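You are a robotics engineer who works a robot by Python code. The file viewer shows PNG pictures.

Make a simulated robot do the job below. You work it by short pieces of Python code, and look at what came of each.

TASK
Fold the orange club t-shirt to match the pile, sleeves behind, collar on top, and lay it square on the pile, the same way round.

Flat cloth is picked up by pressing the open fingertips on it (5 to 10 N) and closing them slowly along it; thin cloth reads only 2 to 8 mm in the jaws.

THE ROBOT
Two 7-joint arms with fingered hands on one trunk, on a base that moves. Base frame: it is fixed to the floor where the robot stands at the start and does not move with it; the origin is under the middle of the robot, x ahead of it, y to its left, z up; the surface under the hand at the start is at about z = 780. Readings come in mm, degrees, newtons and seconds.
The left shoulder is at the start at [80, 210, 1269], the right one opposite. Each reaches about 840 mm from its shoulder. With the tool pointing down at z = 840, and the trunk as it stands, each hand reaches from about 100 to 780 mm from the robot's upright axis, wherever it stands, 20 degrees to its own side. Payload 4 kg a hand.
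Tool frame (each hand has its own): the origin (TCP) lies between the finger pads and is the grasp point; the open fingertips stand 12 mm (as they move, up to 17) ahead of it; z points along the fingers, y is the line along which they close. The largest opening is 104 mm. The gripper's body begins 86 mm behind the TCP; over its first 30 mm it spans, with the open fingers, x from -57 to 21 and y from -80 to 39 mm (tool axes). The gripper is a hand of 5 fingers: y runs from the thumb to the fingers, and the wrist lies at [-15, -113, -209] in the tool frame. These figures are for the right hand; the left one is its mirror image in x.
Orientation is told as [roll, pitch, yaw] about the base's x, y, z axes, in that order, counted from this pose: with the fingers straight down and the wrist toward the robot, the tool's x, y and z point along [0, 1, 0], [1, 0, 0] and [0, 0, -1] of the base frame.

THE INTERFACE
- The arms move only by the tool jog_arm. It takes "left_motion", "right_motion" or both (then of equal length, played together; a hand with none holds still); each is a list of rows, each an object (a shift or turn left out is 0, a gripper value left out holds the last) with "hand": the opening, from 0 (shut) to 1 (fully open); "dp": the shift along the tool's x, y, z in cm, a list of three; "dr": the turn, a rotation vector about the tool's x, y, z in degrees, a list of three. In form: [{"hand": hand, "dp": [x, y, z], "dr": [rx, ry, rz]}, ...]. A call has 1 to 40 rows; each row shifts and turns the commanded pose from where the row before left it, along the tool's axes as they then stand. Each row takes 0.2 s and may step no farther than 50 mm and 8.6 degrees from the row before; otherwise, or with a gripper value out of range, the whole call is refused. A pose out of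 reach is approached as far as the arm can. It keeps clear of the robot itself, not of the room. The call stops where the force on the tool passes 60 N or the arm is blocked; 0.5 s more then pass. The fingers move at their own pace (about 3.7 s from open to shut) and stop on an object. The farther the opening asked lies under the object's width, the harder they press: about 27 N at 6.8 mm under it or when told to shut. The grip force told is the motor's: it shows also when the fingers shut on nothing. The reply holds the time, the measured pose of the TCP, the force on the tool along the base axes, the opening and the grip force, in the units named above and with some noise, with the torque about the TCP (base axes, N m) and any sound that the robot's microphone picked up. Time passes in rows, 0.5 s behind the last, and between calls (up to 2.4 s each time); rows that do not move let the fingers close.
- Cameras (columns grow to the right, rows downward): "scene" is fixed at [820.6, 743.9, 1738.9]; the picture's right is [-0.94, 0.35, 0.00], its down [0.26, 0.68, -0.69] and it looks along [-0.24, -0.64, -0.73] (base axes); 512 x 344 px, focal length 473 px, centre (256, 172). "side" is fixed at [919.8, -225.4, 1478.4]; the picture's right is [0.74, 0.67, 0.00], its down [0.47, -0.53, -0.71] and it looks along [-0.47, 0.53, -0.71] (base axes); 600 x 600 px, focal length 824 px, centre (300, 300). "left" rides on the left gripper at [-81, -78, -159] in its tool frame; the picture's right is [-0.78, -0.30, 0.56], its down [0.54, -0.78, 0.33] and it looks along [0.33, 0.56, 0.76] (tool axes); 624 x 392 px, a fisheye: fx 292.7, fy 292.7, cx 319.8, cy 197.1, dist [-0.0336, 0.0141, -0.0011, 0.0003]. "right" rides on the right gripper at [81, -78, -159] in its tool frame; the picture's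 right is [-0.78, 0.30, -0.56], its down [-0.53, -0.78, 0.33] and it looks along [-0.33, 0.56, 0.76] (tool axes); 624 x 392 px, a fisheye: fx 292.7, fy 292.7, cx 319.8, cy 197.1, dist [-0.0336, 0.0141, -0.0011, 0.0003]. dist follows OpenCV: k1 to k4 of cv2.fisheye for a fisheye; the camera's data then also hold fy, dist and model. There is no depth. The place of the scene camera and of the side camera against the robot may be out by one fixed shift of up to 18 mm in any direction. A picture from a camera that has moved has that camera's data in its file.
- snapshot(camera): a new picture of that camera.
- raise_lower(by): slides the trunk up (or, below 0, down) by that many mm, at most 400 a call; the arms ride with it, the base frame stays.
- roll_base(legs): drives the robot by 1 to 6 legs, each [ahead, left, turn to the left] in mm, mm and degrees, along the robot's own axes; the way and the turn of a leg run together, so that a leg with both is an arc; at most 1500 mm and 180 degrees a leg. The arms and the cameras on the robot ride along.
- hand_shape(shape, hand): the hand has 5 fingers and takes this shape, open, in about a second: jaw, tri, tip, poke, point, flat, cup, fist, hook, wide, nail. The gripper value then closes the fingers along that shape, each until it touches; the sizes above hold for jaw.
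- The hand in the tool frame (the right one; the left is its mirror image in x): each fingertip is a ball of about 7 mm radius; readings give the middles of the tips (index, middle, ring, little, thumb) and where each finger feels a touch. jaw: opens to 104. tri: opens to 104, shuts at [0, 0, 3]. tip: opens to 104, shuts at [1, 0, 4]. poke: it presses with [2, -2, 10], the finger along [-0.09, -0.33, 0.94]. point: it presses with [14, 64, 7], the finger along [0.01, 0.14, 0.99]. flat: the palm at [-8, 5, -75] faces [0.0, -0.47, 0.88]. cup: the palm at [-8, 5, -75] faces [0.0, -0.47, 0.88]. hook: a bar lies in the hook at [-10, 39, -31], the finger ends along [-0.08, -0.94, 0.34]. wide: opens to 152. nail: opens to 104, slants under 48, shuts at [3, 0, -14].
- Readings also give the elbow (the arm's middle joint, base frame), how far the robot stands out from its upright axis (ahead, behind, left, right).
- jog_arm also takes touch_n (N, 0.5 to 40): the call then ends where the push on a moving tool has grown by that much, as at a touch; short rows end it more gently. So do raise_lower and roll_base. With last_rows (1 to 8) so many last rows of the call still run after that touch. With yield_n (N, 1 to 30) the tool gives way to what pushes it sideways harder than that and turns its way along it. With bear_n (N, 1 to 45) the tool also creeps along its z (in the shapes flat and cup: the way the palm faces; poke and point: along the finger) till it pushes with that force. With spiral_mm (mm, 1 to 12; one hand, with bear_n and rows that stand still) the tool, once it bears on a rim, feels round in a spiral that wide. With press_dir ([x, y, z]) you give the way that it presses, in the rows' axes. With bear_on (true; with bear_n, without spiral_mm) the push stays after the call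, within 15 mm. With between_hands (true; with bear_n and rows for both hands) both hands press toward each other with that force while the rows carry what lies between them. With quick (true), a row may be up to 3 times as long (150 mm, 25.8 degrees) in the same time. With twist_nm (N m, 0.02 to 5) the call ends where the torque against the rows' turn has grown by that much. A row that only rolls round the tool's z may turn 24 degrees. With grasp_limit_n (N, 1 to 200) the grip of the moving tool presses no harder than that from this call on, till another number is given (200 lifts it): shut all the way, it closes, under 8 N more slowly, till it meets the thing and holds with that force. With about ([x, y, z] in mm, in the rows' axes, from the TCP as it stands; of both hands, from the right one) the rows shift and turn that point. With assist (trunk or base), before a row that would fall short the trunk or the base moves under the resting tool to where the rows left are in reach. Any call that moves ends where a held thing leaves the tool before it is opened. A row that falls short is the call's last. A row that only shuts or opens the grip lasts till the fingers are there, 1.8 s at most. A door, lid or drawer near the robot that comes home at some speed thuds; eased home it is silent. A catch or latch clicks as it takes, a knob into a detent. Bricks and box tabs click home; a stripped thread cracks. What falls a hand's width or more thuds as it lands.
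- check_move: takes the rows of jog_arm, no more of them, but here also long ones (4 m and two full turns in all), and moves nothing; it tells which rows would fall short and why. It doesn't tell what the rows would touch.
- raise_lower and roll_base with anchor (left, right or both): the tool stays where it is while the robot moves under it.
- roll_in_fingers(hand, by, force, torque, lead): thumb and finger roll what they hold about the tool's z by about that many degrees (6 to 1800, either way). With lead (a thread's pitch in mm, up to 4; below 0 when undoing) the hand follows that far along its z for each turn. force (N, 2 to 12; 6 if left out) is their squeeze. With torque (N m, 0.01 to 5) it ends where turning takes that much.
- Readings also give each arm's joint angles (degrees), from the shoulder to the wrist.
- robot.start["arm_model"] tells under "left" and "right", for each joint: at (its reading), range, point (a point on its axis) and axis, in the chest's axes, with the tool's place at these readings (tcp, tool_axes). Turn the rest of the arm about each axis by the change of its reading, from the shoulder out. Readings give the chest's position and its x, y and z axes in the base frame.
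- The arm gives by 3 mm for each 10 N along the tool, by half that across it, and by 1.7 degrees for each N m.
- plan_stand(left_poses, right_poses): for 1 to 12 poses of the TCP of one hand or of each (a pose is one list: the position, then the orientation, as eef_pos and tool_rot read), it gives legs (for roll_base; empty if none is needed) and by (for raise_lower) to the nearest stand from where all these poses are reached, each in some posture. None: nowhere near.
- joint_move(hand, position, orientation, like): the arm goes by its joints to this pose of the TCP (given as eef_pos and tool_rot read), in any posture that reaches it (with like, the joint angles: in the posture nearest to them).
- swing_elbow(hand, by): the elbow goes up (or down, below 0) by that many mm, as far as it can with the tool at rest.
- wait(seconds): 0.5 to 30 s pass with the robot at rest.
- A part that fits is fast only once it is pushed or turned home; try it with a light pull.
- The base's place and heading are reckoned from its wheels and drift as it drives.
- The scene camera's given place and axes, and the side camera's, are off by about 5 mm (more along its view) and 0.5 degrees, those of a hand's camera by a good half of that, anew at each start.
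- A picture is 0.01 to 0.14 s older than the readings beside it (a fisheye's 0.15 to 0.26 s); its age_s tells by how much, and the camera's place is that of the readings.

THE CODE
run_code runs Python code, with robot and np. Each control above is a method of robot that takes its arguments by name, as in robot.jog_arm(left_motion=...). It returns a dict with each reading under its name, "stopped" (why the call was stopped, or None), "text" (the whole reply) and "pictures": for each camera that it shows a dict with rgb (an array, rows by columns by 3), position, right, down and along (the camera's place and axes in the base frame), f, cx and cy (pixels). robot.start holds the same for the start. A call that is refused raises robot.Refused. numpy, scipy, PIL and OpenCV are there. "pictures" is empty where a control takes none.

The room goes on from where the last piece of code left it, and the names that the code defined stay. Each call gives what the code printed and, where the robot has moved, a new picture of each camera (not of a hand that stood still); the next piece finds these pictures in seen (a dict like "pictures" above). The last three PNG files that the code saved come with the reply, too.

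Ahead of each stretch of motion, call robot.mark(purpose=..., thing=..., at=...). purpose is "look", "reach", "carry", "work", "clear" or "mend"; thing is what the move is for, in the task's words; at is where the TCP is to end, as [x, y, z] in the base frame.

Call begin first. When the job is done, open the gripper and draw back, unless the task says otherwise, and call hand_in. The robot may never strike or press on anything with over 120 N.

Request:
begin()

```text
The code runs in /workdir/runs/start0.
clock: 0.0
left_eef_pos: [428.4, 262.6, 1033.8]
left_tool_rot: [-0.1, 0.0, 0.0]
left_ft_force: [0.0, 0.0, 0.0]
left_wrist_torque: [0.0, 0.0, 0.0]
left_width: 103.7
left_grip_force: 0.0
left_shape: jaw
left_fingertips: [[-5.7, 58.0, 2.6], [10.8, 58.8, 4.9], [27.7, 59.9, -0.2], [42.3, 57.2, -19.4], [-0.5, -58.9, 1.8]]
left_joint angles: [68.3, 39.5, -62.8, 124.7, 34.1, -98.4, 19.9]
left_elbow: [131.0, 387.0, 1031.0]
right_eef_pos: [464.0, -111.0, 1077.1]
right_tool_rot: [-0.1, 0.1, 0.1]
right_ft_force: [0.0, 0.0, 0.0]
right_wrist_torque: [0.0, 0.0, 0.0]
right_width: 103.7
right_grip_force: 0.1
right_shape: jaw
right_fingertips: [[6.3, 58.5, 3.3], [-11.0, 58.8, 3.2], [-27.2, 59.7, 0.3], [-43.3, 57.0, -18.9], [-0.6, -59.1, 2.3]]
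right_joint angles: [-64.1, 55.9, 59.2, 116.6, -46.3, -96.8, -26.2]
right_elbow: [170.0, 16.0, 1092.0]
trunk travel left (down, up): [-644.0, 196.0]
robot x, y, heading: [-0.2, -0.4, 0.1]
stands out: [540.0, 270.0, 460.0, 300.0]
chest position: [2.5, 1.5, 1268.5]
chest axes: [[1.0, 0.0, -0.002], [0.0, 1.0, -0.0012], [0.002, 0.0012, 1.0]]
at 0 s; pictures: scene, right, left, side
```

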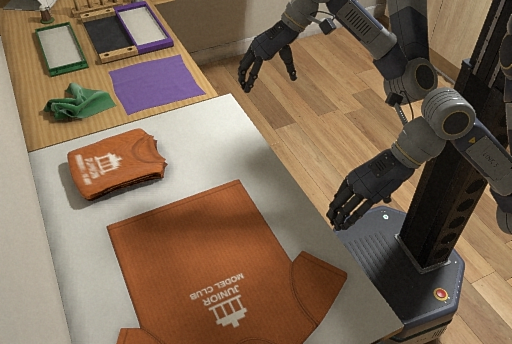

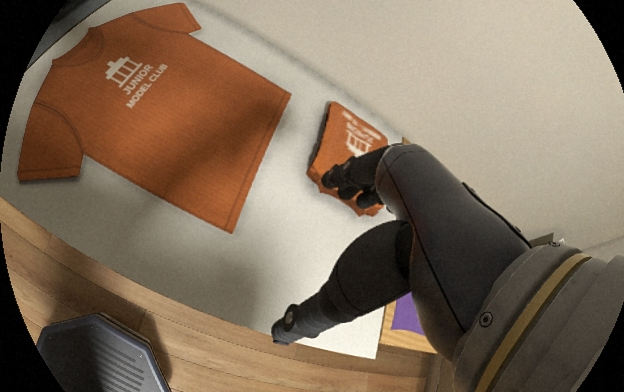

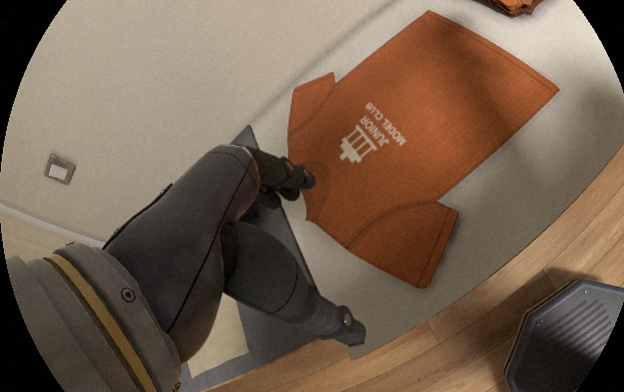

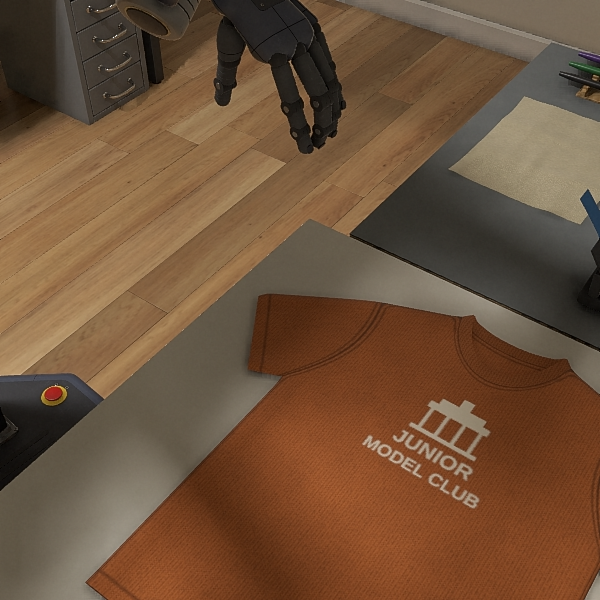

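```python
import numpy as np, cv2, os, json
from PIL import Image
print(os.getcwd())
S=robot.start
print([k for k in S.keys()])
for k,p in S['pictures'].items():
    print(k,{kk:(vv if kk!='rgb' else vv.shape) for kk,vv in p.items()})
print(S['arm_model'])
def proj(p,P):
    P=np.asarray(P,float)
    d=P-np.array(p['position'],float)
    x=d@np.array(p['right']);y=d@np.array(p['down']);z=d@np.array(p['along'])
    if 'dist' in p and p.get('dist') is not None:
        r=np.hypot(x,y);th=np.arctan2(r,z);k=p['dist']
        thd=th*(1+k[0]*th**2+k[1]*th**4+k[2]*th**6+k[3]*th**8)
        s=thd/np.maximum(r,1e-9)
        return np.stack([p['cx']+p['f']*x*s,p['cy']+p.get('fy',p['f'])*y*s],-1)
    return np.stack([p['cx']+p['f']*x/z,p['cy']+p['f']*y/z],-1)
def ray(p,u,v):
    a=(u-p['cx'])/p['f'];b=(v-p['cy'])/p.get('fy',p['f'])
    if 'dist' in p and p.get('dist') is not None:
        thd=np.hypot(a,b);th=thd;k=p['dist']
        for i in range(20):
            th=thd/(1+k[0]*th**2+k[1]*th**4+k[2]*th**6+k[3]*th**8)
        s=np.sin(th)/max(thd,1e-9)
        d=np.array([a*s,b*s,np.cos(th)])
    else:
        d=np.array([a,b,1.]);d/=np.linalg.norm(d)
    return d[0]*np.array(p['right'])+d[1]*np.array(p['down'])+d[2]*np.array(p['along'])
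def hit(p,u,v,z=780):
    d=ray(p,u,v);o=np.array(p['position'],float)
    return o+d*(z-o[2])/d[2]
def ortho(p,x0=250,x1=1100,y0=-500,y1=650,z=780,s=1.0,grid=50):
    # picture: up = +x, left = +y
    xs=x1-np.arange(int((x1-x0)*s))/s; ys=y1-np.arange(int((y1-y0)*s))/s
    X,Y=np.meshgrid(xs,ys,indexing='ij')
    uv=proj(p,np.stack([X,Y,np.full_like(X,z)],-1)).astype(np.float32)
    im=cv2.remap(np.ascontiguousarray(p['rgb']),uv[...,0],uv[...,1],cv2.INTER_CUBIC)
    if grid:
        ov=im.copy()
        for x in range(int(np.ceil(x0/grid)*grid),x1,grid):
            r=int((x1-x)*s);cv2.line(ov,(0,r),(im.shape[1],r),(0,255,255),1)
        for y in range(int(np.ceil(y0/grid)*grid),y1,grid):
            c=int((y1-y)*s);cv2.line(ov,(c,0),(c,im.shape[0]),(0,255,255),1)
        im=cv2.addWeighted(ov,0.25,im,0.75,0)
        for x in range(int(np.ceil(x0/grid)*grid),x1,grid):
            r=int((x1-x)*s);cv2.putText(im,str(x),(2,r-2),0,0.4,(0,255,255),1)
        for y in range(int(np.ceil(y0/grid)*grid),y1,grid):
            c=int((y1-y)*s);cv2.putText(im,str(y),(c+2,12),0,0.4,(0,255,255),1)
    return im
def save(im,n): Image.fromarray(im).save(n)
P0=S['pictures']
for k in ['scene','right','left']:
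    save(ortho(P0[k]),f'o_{k}.png')
```

```text
/workdir/runs/start0
['stopped', 'text', 'clock', 'left_eef_pos', 'left_tool_rot', 'left_ft_force', 'left_wrist_torque', 'left_width', 'left_grip_force', 'left_shape', 'left_fingertips', 'left_joint angles', 'left_elbow', 'right_eef_pos', 'right_tool_rot', 'right_ft_force', 'right_wrist_torque', 'right_width', 'right_grip_force', 'right_shape', 'right_fingertips', 'right_joint angles', 'right_elbow', 'trunk travel left (down, up)', 'robot x, y, heading', 'stands out', 'chest position', 'chest axes', 'pictures', 'arm_model']
scene {'position': array([ 820.6,  743.9, 1738.9]), 'right': array([-0.9364,  0.3509,  0.    ]), 'down': array([ 0.255 ,  0.6806, -0.6869]), 'along': array([-0.241 , -0.6432, -0.7268]), 'f': 472.6, 'cx': 256.0, 'cy': 172.0, 'age_s': 0.022, 'rgb': (344, 512, 3)}
right {'position': array([ 386. ,  -30. , 1236.4]), 'right': array([ 0.2975, -0.7748,  0.5579]), 'down': array([-0.7763, -0.5365, -0.331 ]), 'along': array([ 0.5557, -0.3347, -0.761 ]), 'f': 292.7, 'cx': 319.8, 'cy': 197.1, 'fy': 292.7, 'dist': array([-0.0336,  0.0141, -0.0011,  0.0003]), 'model': 'fisheye', 'age_s': 0.186, 'rgb': (392, 624, 3)}
left {'position': array([ 349.7,  182.6, 1193.9]), 'right': array([-0.2963, -0.7768, -0.5558]), 'down': array([-0.776 ,  0.5351, -0.3341]), 'along': array([ 0.5569,  0.3323, -0.7612]), 'f': 292.7, 'cx': 319.8, 'cy': 197.1, 'fy': 292.7, 'dist': array([-0.0336,  0.0141, -0.0011,  0.0003]), 'model': 'fisheye', 'age_s': 0.247, 'rgb': (392, 624, 3)}
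side {'position': array([ 919.8, -225.4, 1478.4]), 'right': array([0.7437, 0.6685, 0.    ]), 'down': array([ 0.4723, -0.5255, -0.7076]), 'along': array([-0.4731,  0.5263, -0.7066]), 'f': 824.2, 'cx': 300.0, 'cy': 300.0, 'age_s': 0.026, 'rgb': (600, 600, 3)}
{'left': {'at': [68.31, 39.47, -62.81, 124.7, 34.06, -98.45, 19.91], 'range': [[-107.0, 107.0], [-66.0, 124.0], [-147.0, 147.0], [2.0, 147.0], [-164.0, 164.0], [-115.0, 115.0], [-172.0, 172.0]], 'point': [[77.3, 208.5, 70.5], [77.5, 208.5, 0.5], [98.7, 261.8, -68.9], [129.3, 386.0, -236.6], [177.0, 343.9, -162.0], [310.0, 275.0, -23.5], [352.3, 275.0, -79.2]], 'axis': [[-0.002, -0.0012, 1.0], [0.9292, -0.3695, 0.0014], [-0.2365, -0.5916, 0.7708], [0.172, -0.8062, -0.566], [-0.6516, 0.3378, -0.6792], [-0.2713, -0.9399, -0.2072], [-0.6049, -0.0009, 0.7963]], 'slides': [False, False, False, False, False, False, False], 'tcp': [424.3, 260.2, -232.3], 'tool_axes': [[0.0002, 1.0, 0.0012], [1.0, -0.0002, 0.0039], [0.0039, 0.0012, -1.0]]}, 'right': {'at': [-64.14, 55.86, 59.16, 116.56, -46.29, -96.76, -26.16], 'range': [[-107.0, 107.0], [-66.0, 124.0], [-147.0, 147.0], [2.0, 147.0], [-164.0, 164.0], [-115.0, 115.0], [-172.0, 172.0]], 'point': [[77.3, -211.5, 70.0], [77.5, -211.5, 0.0], [110.0, -144.4, -50.4], [168.2, 14.5, -176.4], [215.1, -39.8, -109.6], [345.8, -129.0, 19.2], [388.1, -128.8, -36.6]], 'axis': [[0.002, 0.0012, -1.0], [0.8999, -0.4362, 0.0013], [0.3622, 0.7455, -0.5596], [0.2526, -0.6563, -0.7109], [0.6406, -0.4372, 0.6313], [-0.3497, -0.898, -0.2672], [0.6035, 0.0022, -0.7974]], 'slides': [False, False, False, False, False, False, False], 'tcp': [459.7, -113.5, -189.8], 'tool_axes': [[-0.0021, 1.0, 0.0012], [1.0, 0.0021, 0.0021], [0.0021, 0.0012, -1.0]]}}
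at 0 s; pictures: o_scene.png, o_right.png, o_left.png
```

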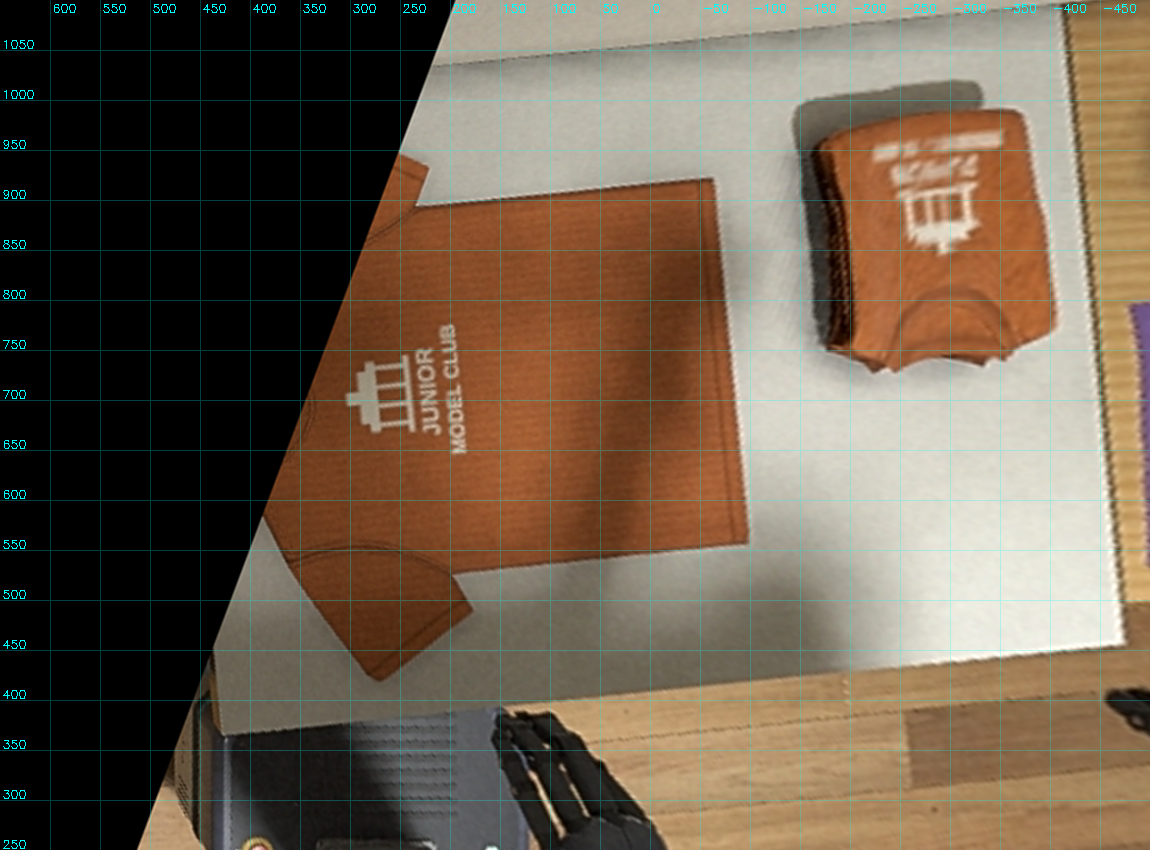

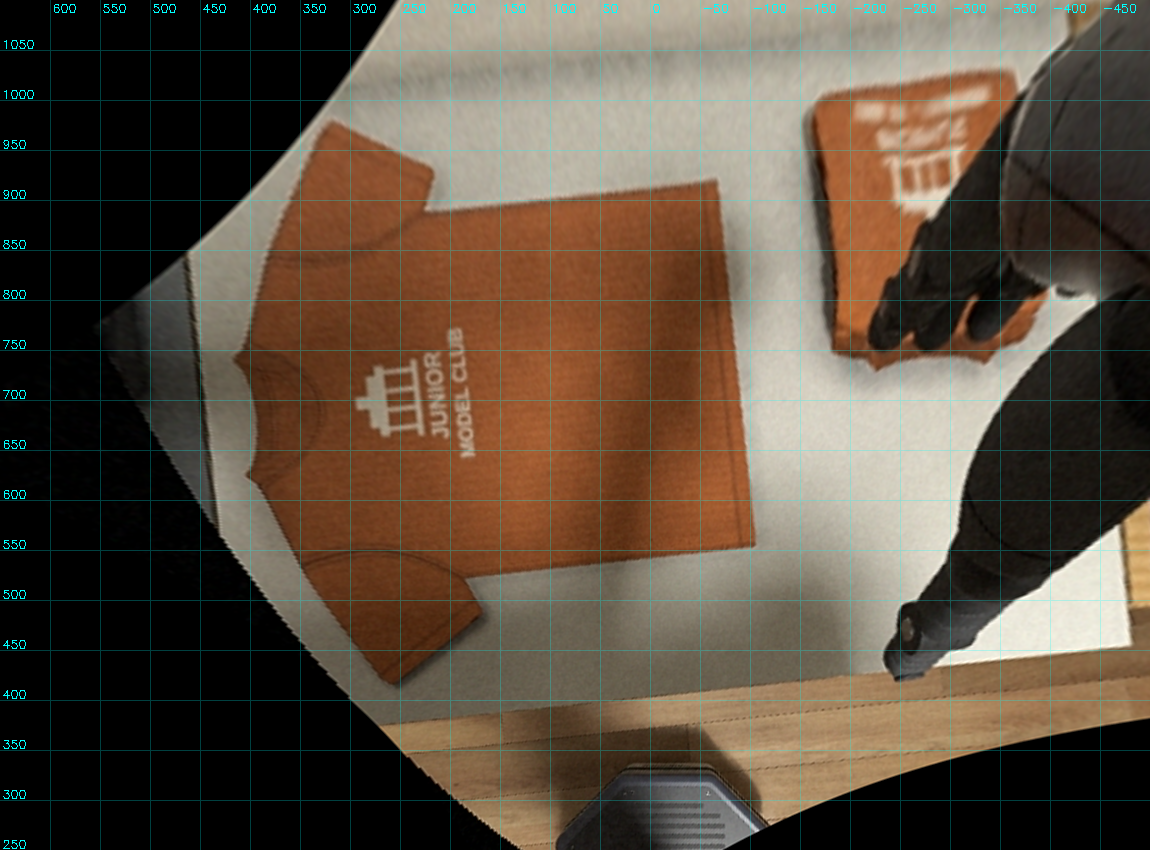

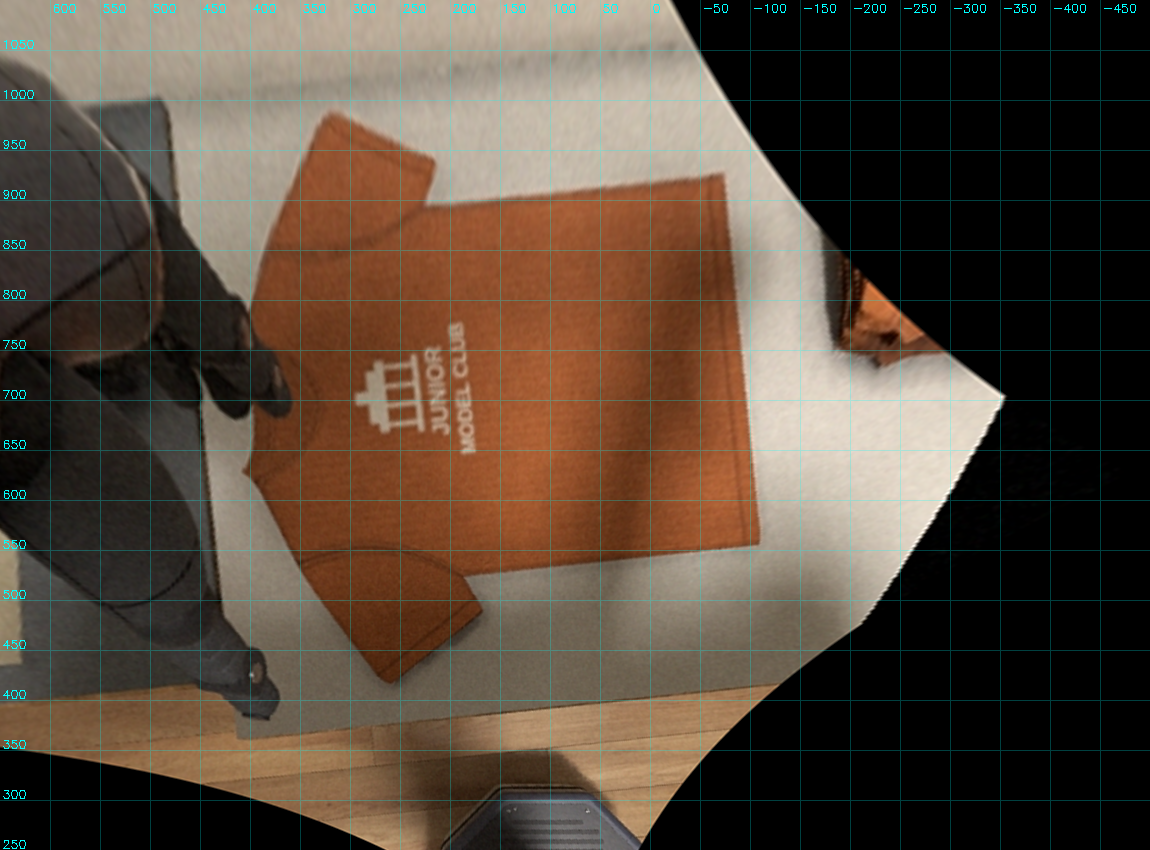

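```python
def crop(p,u0,v0,u1,v1,s=6):
    im=p['rgb'][v0:v1,u0:u1]
    return cv2.resize(im,None,fx=s,fy=s,interpolation=cv2.INTER_CUBIC)
def avg_snap(cam,n=8):
    ims=[];
    for i in range(n):
        r=robot.snapshot(camera=cam)
        p=r['pictures'][cam]; ims.append(p['rgb'].astype(float))
    p=dict(p);p['rgb']=np.clip(np.mean(ims,0),0,255).astype(np.uint8)
    return p
A0={k:avg_snap(k,6) for k in ['scene','right','left','side']}
save(crop(A0['scene'],50,110,190,220,8),'a.png')
save(crop(A0['right'],290,85,410,230,7),'b.png')
save(ortho(A0['side']),'c.png')
```

```text
at 0 s; pictures: a.png, b.png, c.png
```

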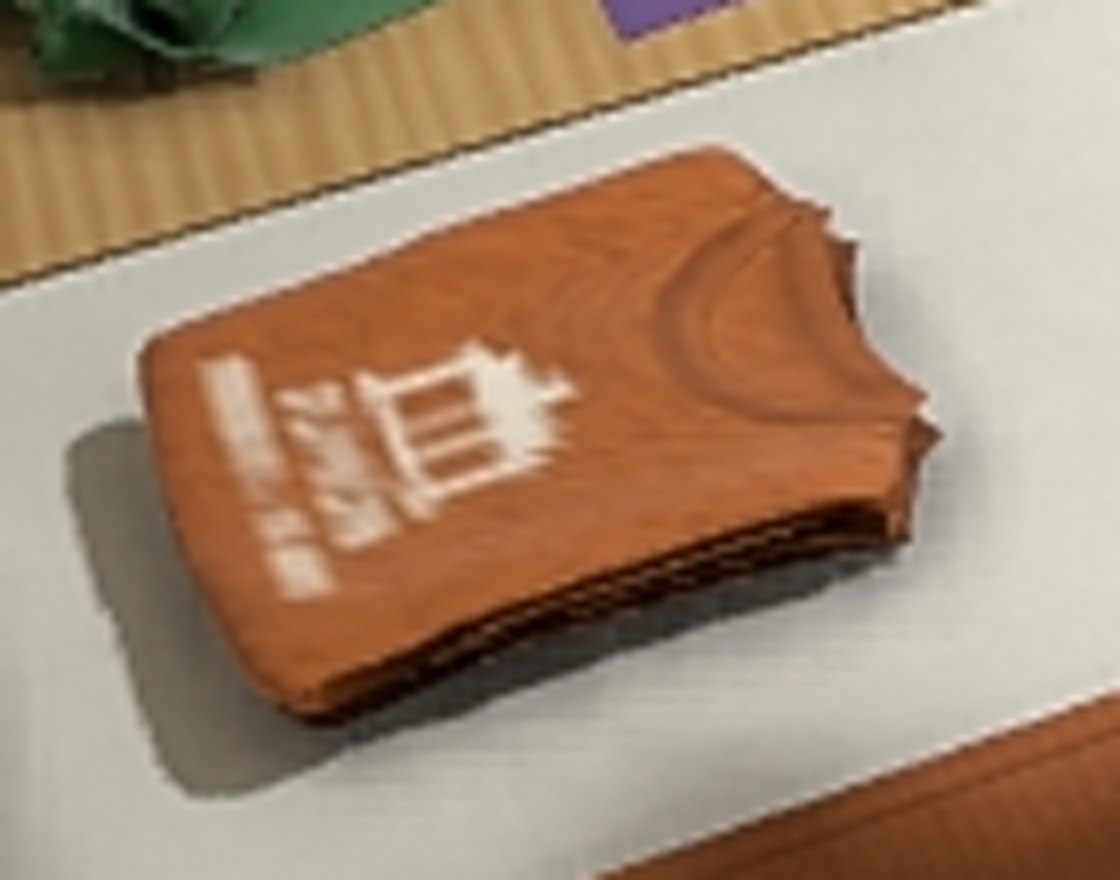

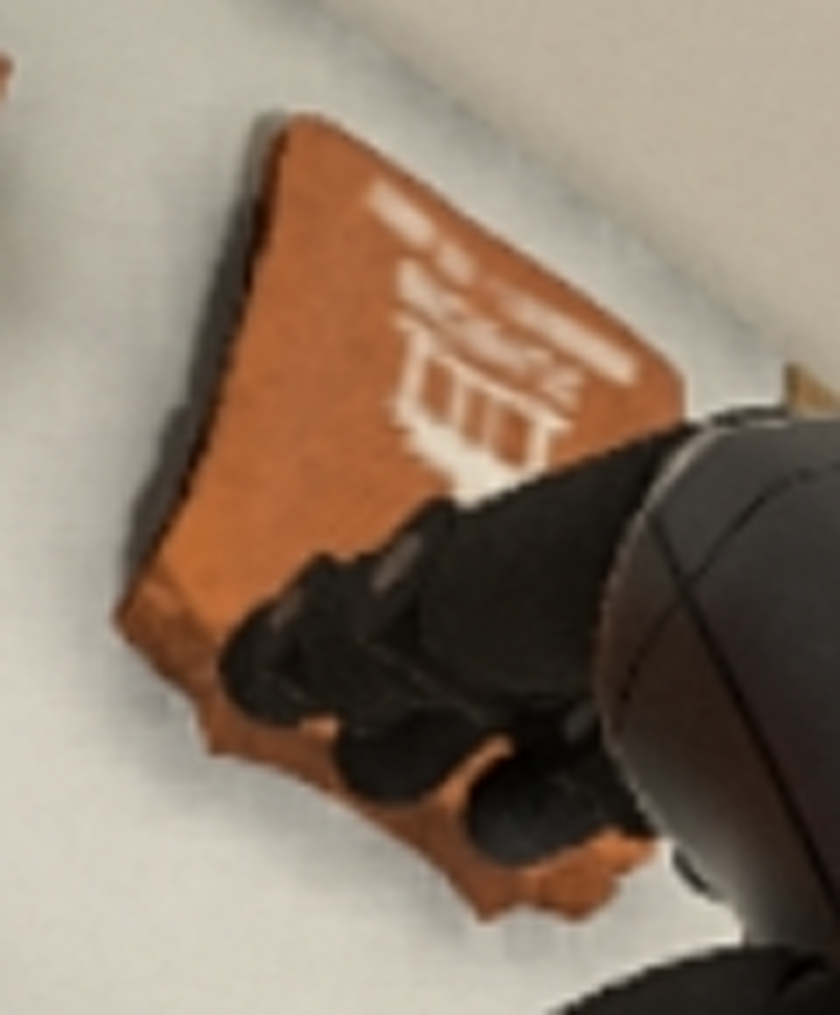

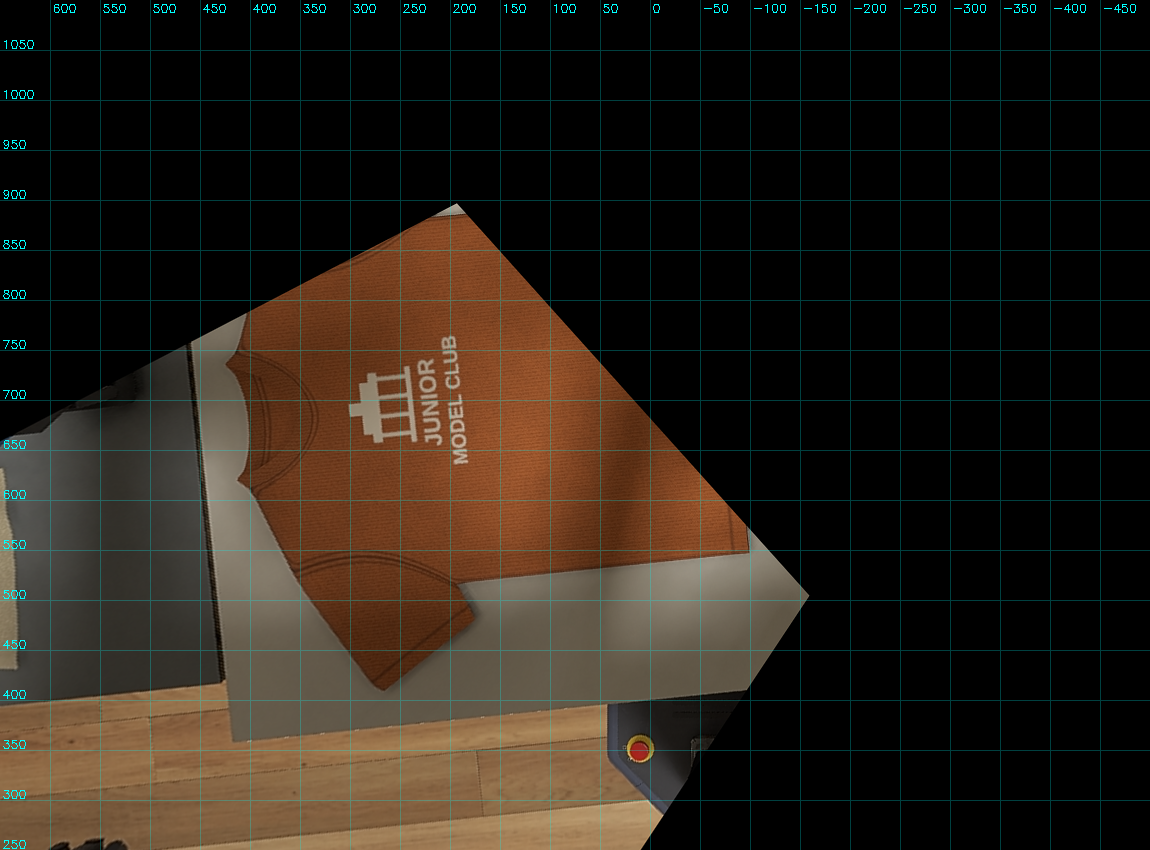

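```python
def cropg(p,u0,v0,u1,v1,s=6,step=10):
    im=crop(p,u0,v0,u1,v1,s).copy()
    for u in range((u0//step+1)*step,u1,step):
        c=int((u-u0+0.5)*s);cv2.line(im,(c,0),(c,8),(0,255,255),1);cv2.putText(im,str(u),(c-12,20),0,0.35,(0,255,255),1)
    for v in range((v0//step+1)*step,v1,step):
        c=int((v-v0+0.5)*s);cv2.line(im,(0,c),(8,c),(0,255,255),1);cv2.putText(im,str(v),(10,c+4),0,0.35,(0,255,255),1)
    return im
# table frame: U away from the robot, V to the left
TH=np.radians(5.9)
eU=np.array([np.cos(TH),np.sin(TH),0]);eV=np.array([-np.sin(TH),np.cos(TH),0]);eZ=np.array([0,0,1.])
def W(u,v,z): return u*eU+v*eV+z*eZ
def UV(P): P=np.asarray(P,float);return np.array([P@eU,P@eV,P[2]])
def orthoT(p,u0=380,u1=1060,v0=-530,v1=420,z=780,s=1.0,grid=50):
    us=u1-np.arange(int((u1-u0)*s))/s; vs=v1-np.arange(int((v1-v0)*s))/s
    U,V=np.meshgrid(us,vs,indexing='ij')
    P=U[...,None]*eU+V[...,None]*eV+z*eZ
    uv=proj(p,P).astype(np.float32)
    im=cv2.remap(np.ascontiguousarray(p['rgb']),uv[...,0],uv[...,1],cv2.INTER_CUBIC)
    if grid:
        ov=im.copy()
        for x in range(int(np.ceil(u0/grid)*grid),u1,grid):
            r=int((u1-x)*s);cv2.line(ov,(0,r),(im.shape[1],r),(0,255,255),1)
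        for y in range(int(np.ceil(v0/grid)*grid),v1,grid):
            c=int((v1-y)*s);cv2.line(ov,(c,0),(c,im.shape[0]),(0,255,255),1)
        im=cv2.addWeighted(ov,0.25,im,0.75,0)
        for x in range(int(np.ceil(u0/grid)*grid),u1,grid):
            r=int((u1-x)*s);cv2.putText(im,str(x),(2,r-2),0,0.4,(0,255,255),1)
        for y in range(int(np.ceil(v0/grid)*grid),v1,grid):
            c=int((v1-y)*s);cv2.putText(im,str(y),(c+2,12),0,0.4,(0,255,255),1)
    return im
def omask(im):
    im=im.astype(float);return (im[...,0]-im[...,2])/(im.sum(-1)+1)
for k in ['right','left','scene','side']:
    im=orthoT(A0[k],grid=0,z=782)
    m=(omask(im)>0.2).astype(np.uint8)
    n,lab,st,c=cv2.connectedComponentsWithStats(m)
    l=lab[1060-700,420-50]; mm=(lab==l)
    def ext_u(v): r=np.where(mm[:,420-v])[0]; return (1060-r.max(),1060-r.min()) if len(r) else None
    def ext_v(u): r=np.where(mm[1060-u,:])[0]; return (420-r.max(),420-r.min()) if len(r) else None
    print(k,'u at v',[(v,ext_u(v)) for v in (-140,-50,50,100,210)])
    print(k,'v at u',[(u,ext_v(u)) for u in (560,630,670,726,782,820,890)])
save(orthoT(A0['right'],z=782,s=1.3),'a.png')
save(np.hstack([orthoT(A0['scene'],650,1060,-530,-200,z=815,s=2),orthoT(A0['right'],650,1060,-530,-200,z=815,s=2)]),'b.png')
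save(cropg(A0['scene'],320,190,500,344,6),'c.png')
```

```text
right u at v [(-140, (np.int64(540), np.int64(904))), (-50, (np.int64(540), np.int64(903))), (50, (np.int64(539), np.int64(902))), (100, (np.int64(539), np.int64(902))), (210, (np.int64(440), np.int64(1000)))]
right v at u [(560, (np.int64(-161), np.int64(288))), (630, (np.int64(-160), np.int64(315))), (670, (np.int64(-160), np.int64(329))), (726, (np.int64(-160), np.int64(320))), (782, (np.int64(-161), np.int64(333))), (820, (np.int64(-160), np.int64(312))), (890, (np.int64(-160), np.int64(285)))]
left u at v [(-140, (np.int64(542), np.int64(908))), (-50, (np.int64(541), np.int64(907))), (50, (np.int64(540), np.int64(908))), (100, (np.int64(541), np.int64(907))), (210, (np.int64(443), np.int64(1009)))]
left v at u [(560, (np.int64(-165), np.int64(291))), (630, (np.int64(-165), np.int64(318))), (670, (np.int64(-165), np.int64(335))), (726, (np.int64(-165), np.int64(335))), (782, (np.int64(-165), np.int64(302))), (820, (np.int64(-166), np.int64(322))), (890, (np.int64(-166), np.int64(290)))]
scene u at v [(-140, (np.int64(546), np.int64(910))), (-50, (np.int64(546), np.int64(911))), (50, (np.int64(546), np.int64(911))), (100, (np.int64(546), np.int64(911))), (210, (np.int64(455), np.int64(859)))]
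scene v at u [(560, (np.int64(-153), np.int64(301))), (630, (np.int64(-153), np.int64(324))), (670, (np.int64(-153), np.int64(304))), (726, (np.int64(-153), np.int64(276))), (782, (np.int64(-154), np.int64(248))), (820, (np.int64(-154), np.int64(229))), (890, (np.int64(-155), np.int64(194)))]
side u at v [(-140, (np.int64(536), np.int64(584))), (-50, (np.int64(536), np.int64(708))), (50, (np.int64(536), np.int64(845))), (100, (np.int64(536), np.int64(900))), (210, (np.int64(443), np.int64(868)))]
side v at u [(560, (np.int64(-155), np.int64(298))), (630, (np.int64(-106), np.int64(325))), (670, (np.int64(-77), np.int64(337))), (726, (np.int64(-37), np.int64(328))), (782, (np.int64(4), np.int64(339))), (820, (np.int64(32), np.int64(320))), (890, (np.int64(83), np.int64(156)))]
at 0 s; pictures: a.png, b.png, c.png
```

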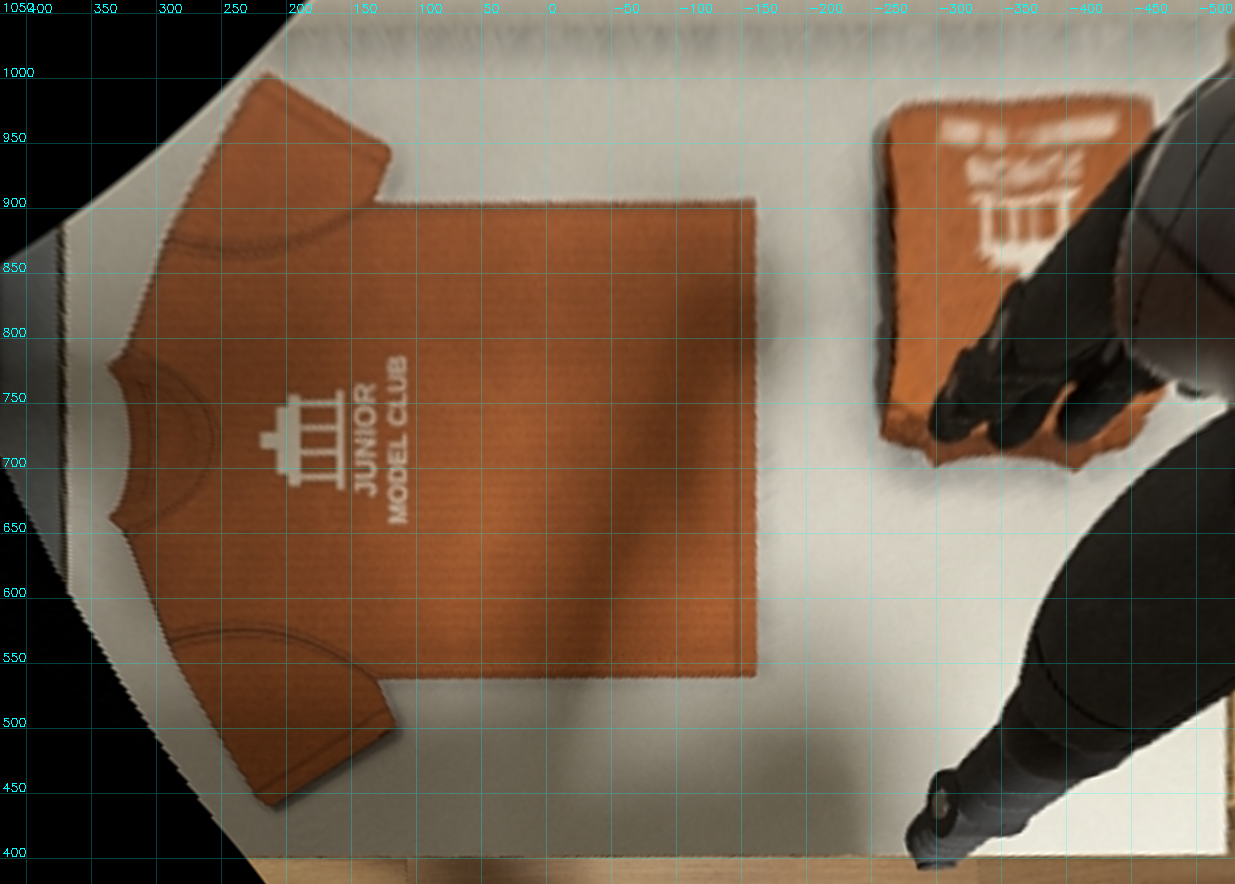

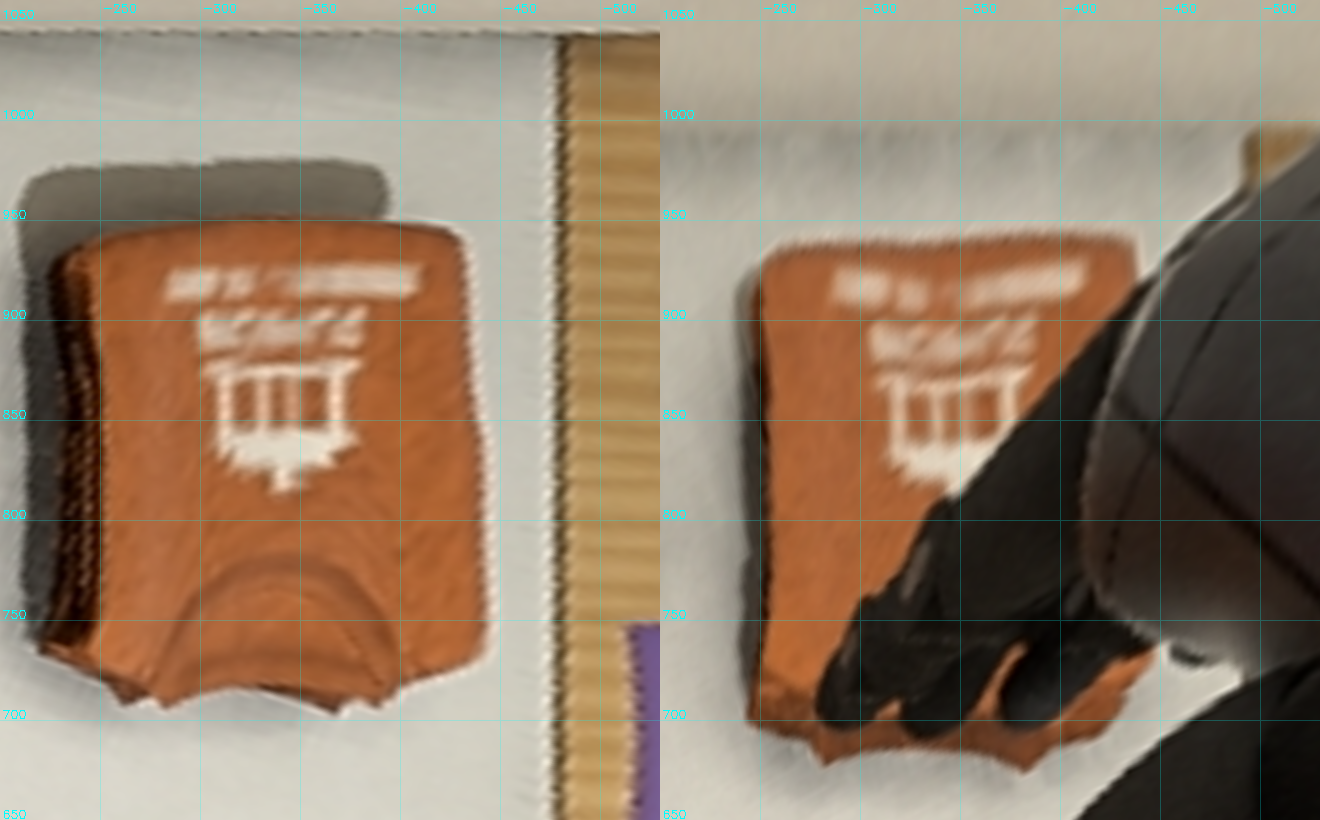

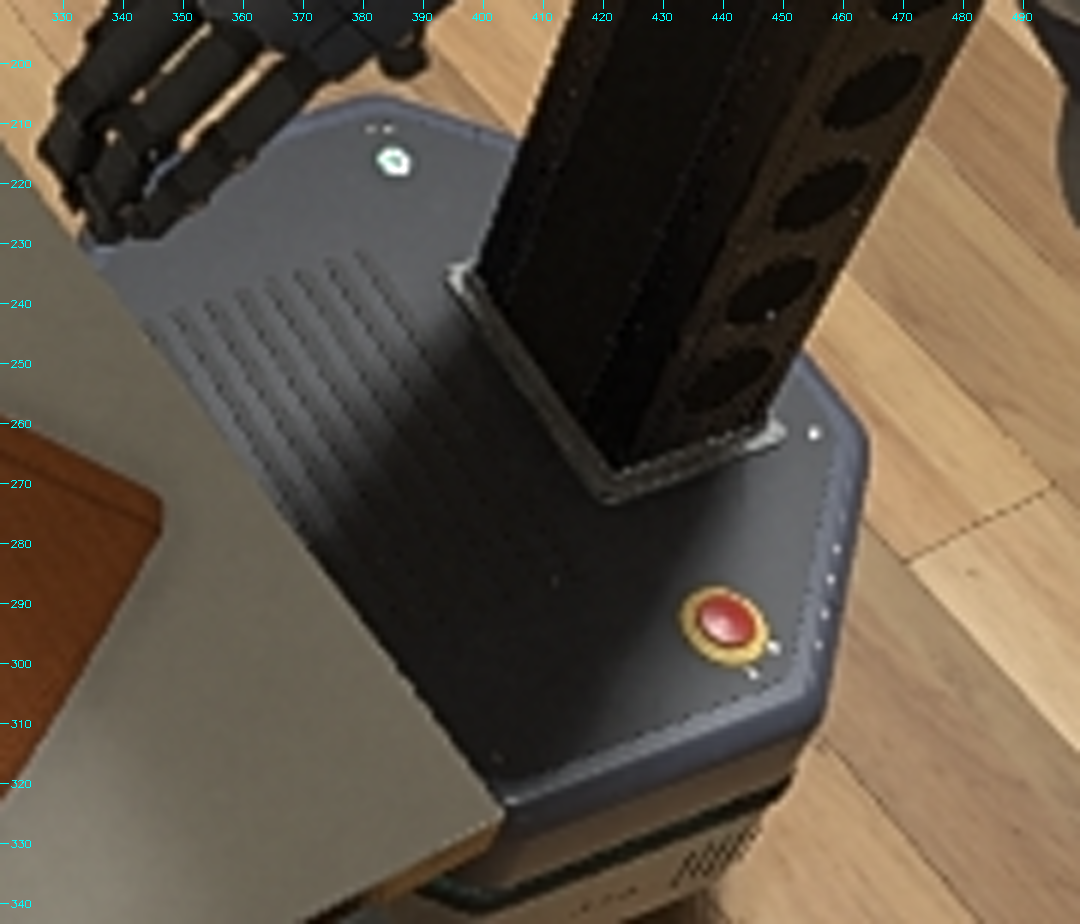

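```python
from scipy.spatial.transform import Rotation as Rot, Slerp
from scipy.optimize import least_squares
R0=np.array([[0,1,0],[1,0,0],[0,0,-1.]]).T
def Rrpy(rpy): return Rot.from_euler('xyz',rpy,degrees=True).as_matrix()@R0
def rpy(R): return Rot.from_matrix(R@R0.T).as_euler('xyz',degrees=True)
def RT(roll=0,pitch=0,yaw=0): return Rrpy([roll,pitch,yaw+np.degrees(TH)])
AM=S['arm_model']
def fk(side,q):
    m=AM[side];R=np.eye(3);t=np.zeros(3);pts=[]
    for i in range(7):
        a=np.array(m['axis'][i]);a=a/np.linalg.norm(a);p=np.array(m['point'][i])
        pts.append(R@p+t)
        Ri=Rot.from_rotvec(a*np.radians(q[i]-m['at'][i])).as_matrix()
        t=R@(p-Ri@p)+t;R=R@Ri
    return R@np.array(m['tcp'])+t,R@np.array(m['tool_axes']).T,np.array(pts)
def ik(side,p,R,q0):
    m=AM[side];lo=np.array(m['range'])[:,0]+3;hi=np.array(m['range'])[:,1]-3
    q0=np.clip(q0,lo+.1,hi-.1)
    def f(q):
        a,b,_=fk(side,q);return np.r_[a-p,3*np.degrees(Rot.from_matrix(b@R.T).as_rotvec()),0.01*(q-q0)]
    r=least_squares(f,q0,bounds=(lo,hi));return r.x,np.linalg.norm(r.fun[:6])
def test(side,stand,poses,q0=None):
    # stand=(U,V,chest z); poses in table frame (u,v,z,roll,pitch,yaw)
    q=np.array(AM[side]['at']) if q0 is None else q0
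    for P in poses:
        p=np.array(P[:3])-np.array(stand);q,e=ik(side,p,Rrpy(P[3:]),q)
        print(side,P,'err %.1f'%e,np.round(q).astype(int),'elbow',np.round(fk(side,q)[2][3]+stand))
    return q
def tri(obs):
    A=np.zeros((3,3));b=np.zeros(3)
    for p,(u,v) in obs:
        d=ray(p,u,v);d/=np.linalg.norm(d);M=np.eye(3)-np.outer(d,d);A+=M;b+=M@np.array(p['position'])
    X=np.linalg.solve(A,b);return X,[np.round(proj(p,X)-np.array(uv),1) for p,uv in obs]
print('base corners',tri([(A0['right'],(100,313)),(A0['left'],(508,355))]))
print('estop',tri([(A0['scene'],(440,293)),(A0['side'],(54,394))]))
for z in (200,250,300):
    print(z,[np.round(hit(A0['right'],u,v,z)) for u,v in [(38,345),(50,324),(99,313),(141,338),(170,390)]])
st=(105,75,1190)
for side,v in (('left',290),('right',-139)):
    test(side,st,[(820,v,840,0,0,0),(820,v,795,0,0,0),(830,v,1000,0,-10,0),(840,v,1170,0,-25,0),(660,v,980,0,-15,0),(480,v,800,0,-10,0),(480,v,800,0,0,0)])
save(np.hstack([cropg(A0['right'],0,270,200,392,3),cropg(A0['left'],470,270,624,392,3)]),'a.png')
```

```text
base corners (array([ 168.48461351,  174.07660069, -118.06292508]), [array([-14.4,   5.6]), array([  4.7, -17.6])])
estop (array([-77.85721896, 192.38141907, 246.43095087]), [array([ 0.9, -0.9]), array([1.9, 1.5])])
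200 [array([ 33., 244., 200.]), array([126., 232., 200.]), array([264.,  92., 200.]), array([265., -71., 200.]), array([ 137., -228.,  200.])]
250 [array([ 50., 231., 250.]), array([139., 220., 250.]), array([269.,  86., 250.]), array([270., -69., 250.]), array([ 149., -218.,  250.])]
300 [array([ 67., 218., 300.]), array([151., 207., 300.]), array([275.,  81., 300.]), array([276., -67., 300.]), array([ 161., -209.,  300.])]
left (820, 290, 840, 0, 0, 0) err 0.0 [ 21  62 -56  43  37 -54  17] elbow [ 419.  391. 1039.]
left (820, 290, 795, 0, 0, 0) err 0.0 [ 19  59 -57  37  37 -47  16] elbow [ 416.  380. 1028.]
left (830, 290, 1000, 0, -10, 0) err 0.0 [ 26  70 -53  60  36 -65  22] elbow [ 426.  420. 1078.]
left (840, 290, 1170, 0, -25, 0) err 0.0 [ 27  82 -47  66  36 -67  24] elbow [ 439.  430. 1136.]
left (660, 290, 980, 0, -15, 0) err 0.0 [ 52  49 -65 109  24 -77  32] elbow [305. 467. 987.]
left (480, 290, 800, 0, -10, 0) err 0.0 [  99   52 -137  122   -8  -52   63] elbow [ 129.  525. 1019.]
left (480, 290, 800, 0, 0, 0) err 0.0 [  88   55 -126  121   11  -61   57] elbow [ 174.  535. 1026.]
right (820, -139, 840, 0, 0, 0) err 0.0 [-18  63  62  43 -38 -53 -25] elbow [ 429.  -39. 1048.]
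right (820, -139, 795, 0, 0, 0) err 0.0 [-15  61  63  37 -38 -47 -24] elbow [ 426.  -51. 1036.]
right (830, -139, 1000, 0, -10, 0) err 0.0 [-23  73  59  60 -37 -64 -29] elbow [ 436.   -9. 1092.]
right (840, -139, 1170, 0, -25, 0) err 0.0 [-24  85  53  66 -36 -67 -31] elbow [4.470e+02 1.000e+00 1.152e+03]
right (660, -139, 980, 0, -15, 0) err 0.0 [-48  56  72 109 -23 -78 -44] elbow [ 332.   58. 1016.]
right (480, -139, 800, 0, -10, 0) err 0.0 [-83  54 137 123  13 -62 -78] elbow [ 201.  114. 1025.]
right (480, -139, 800, 0, 0, 0) err 0.0 [-75  56 126 121  -8 -67 -71] elbow [ 234.  115. 1033.]
at 0 s; pictures: a.png
```

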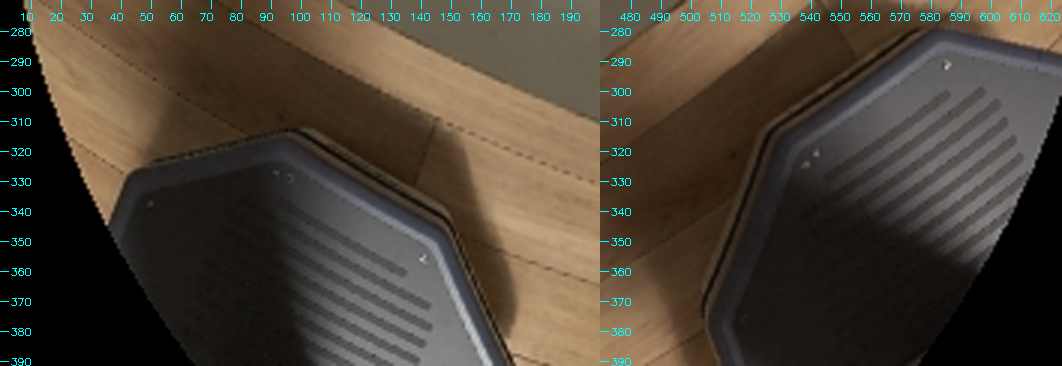

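```python
last=S
def show(r):
    global last
    last=r
    print('t',r['clock'],'stopped',r['stopped'])
    for s in ('left','right'):
        if s+'_eef_pos' in r:
            print(s,'UVZ',np.round(UV(r[s+'_eef_pos']),1),'rpy',np.round(np.array(r[s+'_tool_rot'])-[0,0,np.degrees(TH)],1),'F',r[s+'_ft_force'],'w',r[s+'_width'],'g',r[s+'_grip_force'],'q',r[s+'_joint angles'],'elb',np.round(UV(r[s+'_elbow'])))
    print('base',r.get('robot x, y, heading'),'chest',np.round(UV(r['chest position'])))
robot.mark(purpose='reach',thing='orange club t-shirt',at=list(W(820,290,795)))
r=robot.roll_base(legs=[[101,80,5.8]]);show(r)
r=robot.raise_lower(by=-80);show(r);print(r['text'])
```

```text
t 1.9 stopped None
left UVZ [ 531.6  334.8 1033.8] rpy [-0.1  0.1 -0.2] F [0.6, 0.8, 0.9] w 103.7 g 0.1 q [68.3, 39.5, -62.8, 124.8, 34.1, -98.6, 20.0] elb [ 236.  460. 1031.]
right UVZ [ 566.4  -38.9 1077.4] rpy [-0.1  0.2 -0.1] F [-0.9, -0.6, -0.4] w 103.7 g 0.0 q [-64.1, 55.9, 59.1, 116.6, -46.4, -96.9, -26.2] elb [ 274.   89. 1092.]
base [95.9, 79.5, 5.8] chest [ 105.   75. 1268.]
t 3.4 stopped None
left UVZ [532.  334.7 954.3] rpy [-0.1  0.  -0.2] F [0.2, -0.4, 1.6] w 103.7 g 0.2 q [68.2, 39.7, -62.7, 124.6, 34.2, -98.5, 20.0] elb [236. 461. 952.]
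right UVZ [566.4 -38.8 998. ] rpy [-0.1  0.2 -0.1] F [1.1, -1.7, -1.6] w 103.7 g 0.0 q [-64.0, 56.1, 59.0, 116.4, -46.5, -96.8, -26.2] elb [ 274.   89. 1013.]
base [95.8, 79.4, 5.8] chest [ 105.   75. 1189.]
clock: 3.4
left_eef_pos: [494.8, 387.6, 954.3]
left_tool_rot: [-0.1, 0.0, 5.7]
left_ft_force: [0.2, -0.4, 1.6]
left_wrist_torque: [0.07, 0.27, 0.19]
left_width: 103.7
left_grip_force: 0.2
left_shape: jaw
left_fingertips: [[-5.7, 58.0, 2.6], [10.8, 58.8, 4.9], [27.7, 59.9, -0.2], [42.3, 57.2, -19.4], [-0.5, -58.9, 1.8]]
left_joint angles: [68.2, 39.7, -62.7, 124.6, 34.2, -98.5, 20.0]
left_elbow: [187.0, 483.0, 952.0]
right_eef_pos: [567.4, 19.6, 998.0]
right_tool_rot: [-0.1, 0.2, 5.8]
right_ft_force: [1.1, -1.7, -1.6]
right_wrist_torque: [0.25, -0.03, 0.02]
right_width: 103.7
right_grip_force: 0.0
right_shape: jaw
right_fingertips: [[6.3, 58.5, 3.3], [-11.0, 58.8, 3.2], [-27.2, 59.7, 0.3], [-43.3, 57.0, -18.9], [-0.6, -59.1, 2.3]]
right_joint angles: [-64.0, 56.1, 59.0, 116.4, -46.5, -96.8, -26.2]
right_elbow: [263.0, 117.0, 1013.0]
trunk travel left (down, up): [-564.0, 276.0]
robot x, y, heading: [95.8, 79.4, 5.8]
stands out: [540.0, 270.0, 460.0, 300.0]
chest position: [96.5, 85.3, 1188.6]
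chest axes: [[0.995, 0.0997, -0.0019], [-0.0997, 0.995, -0.0012], [0.0018, 0.0014, 1.0]]
at 3 s; pictures: scene, right, left, side
```

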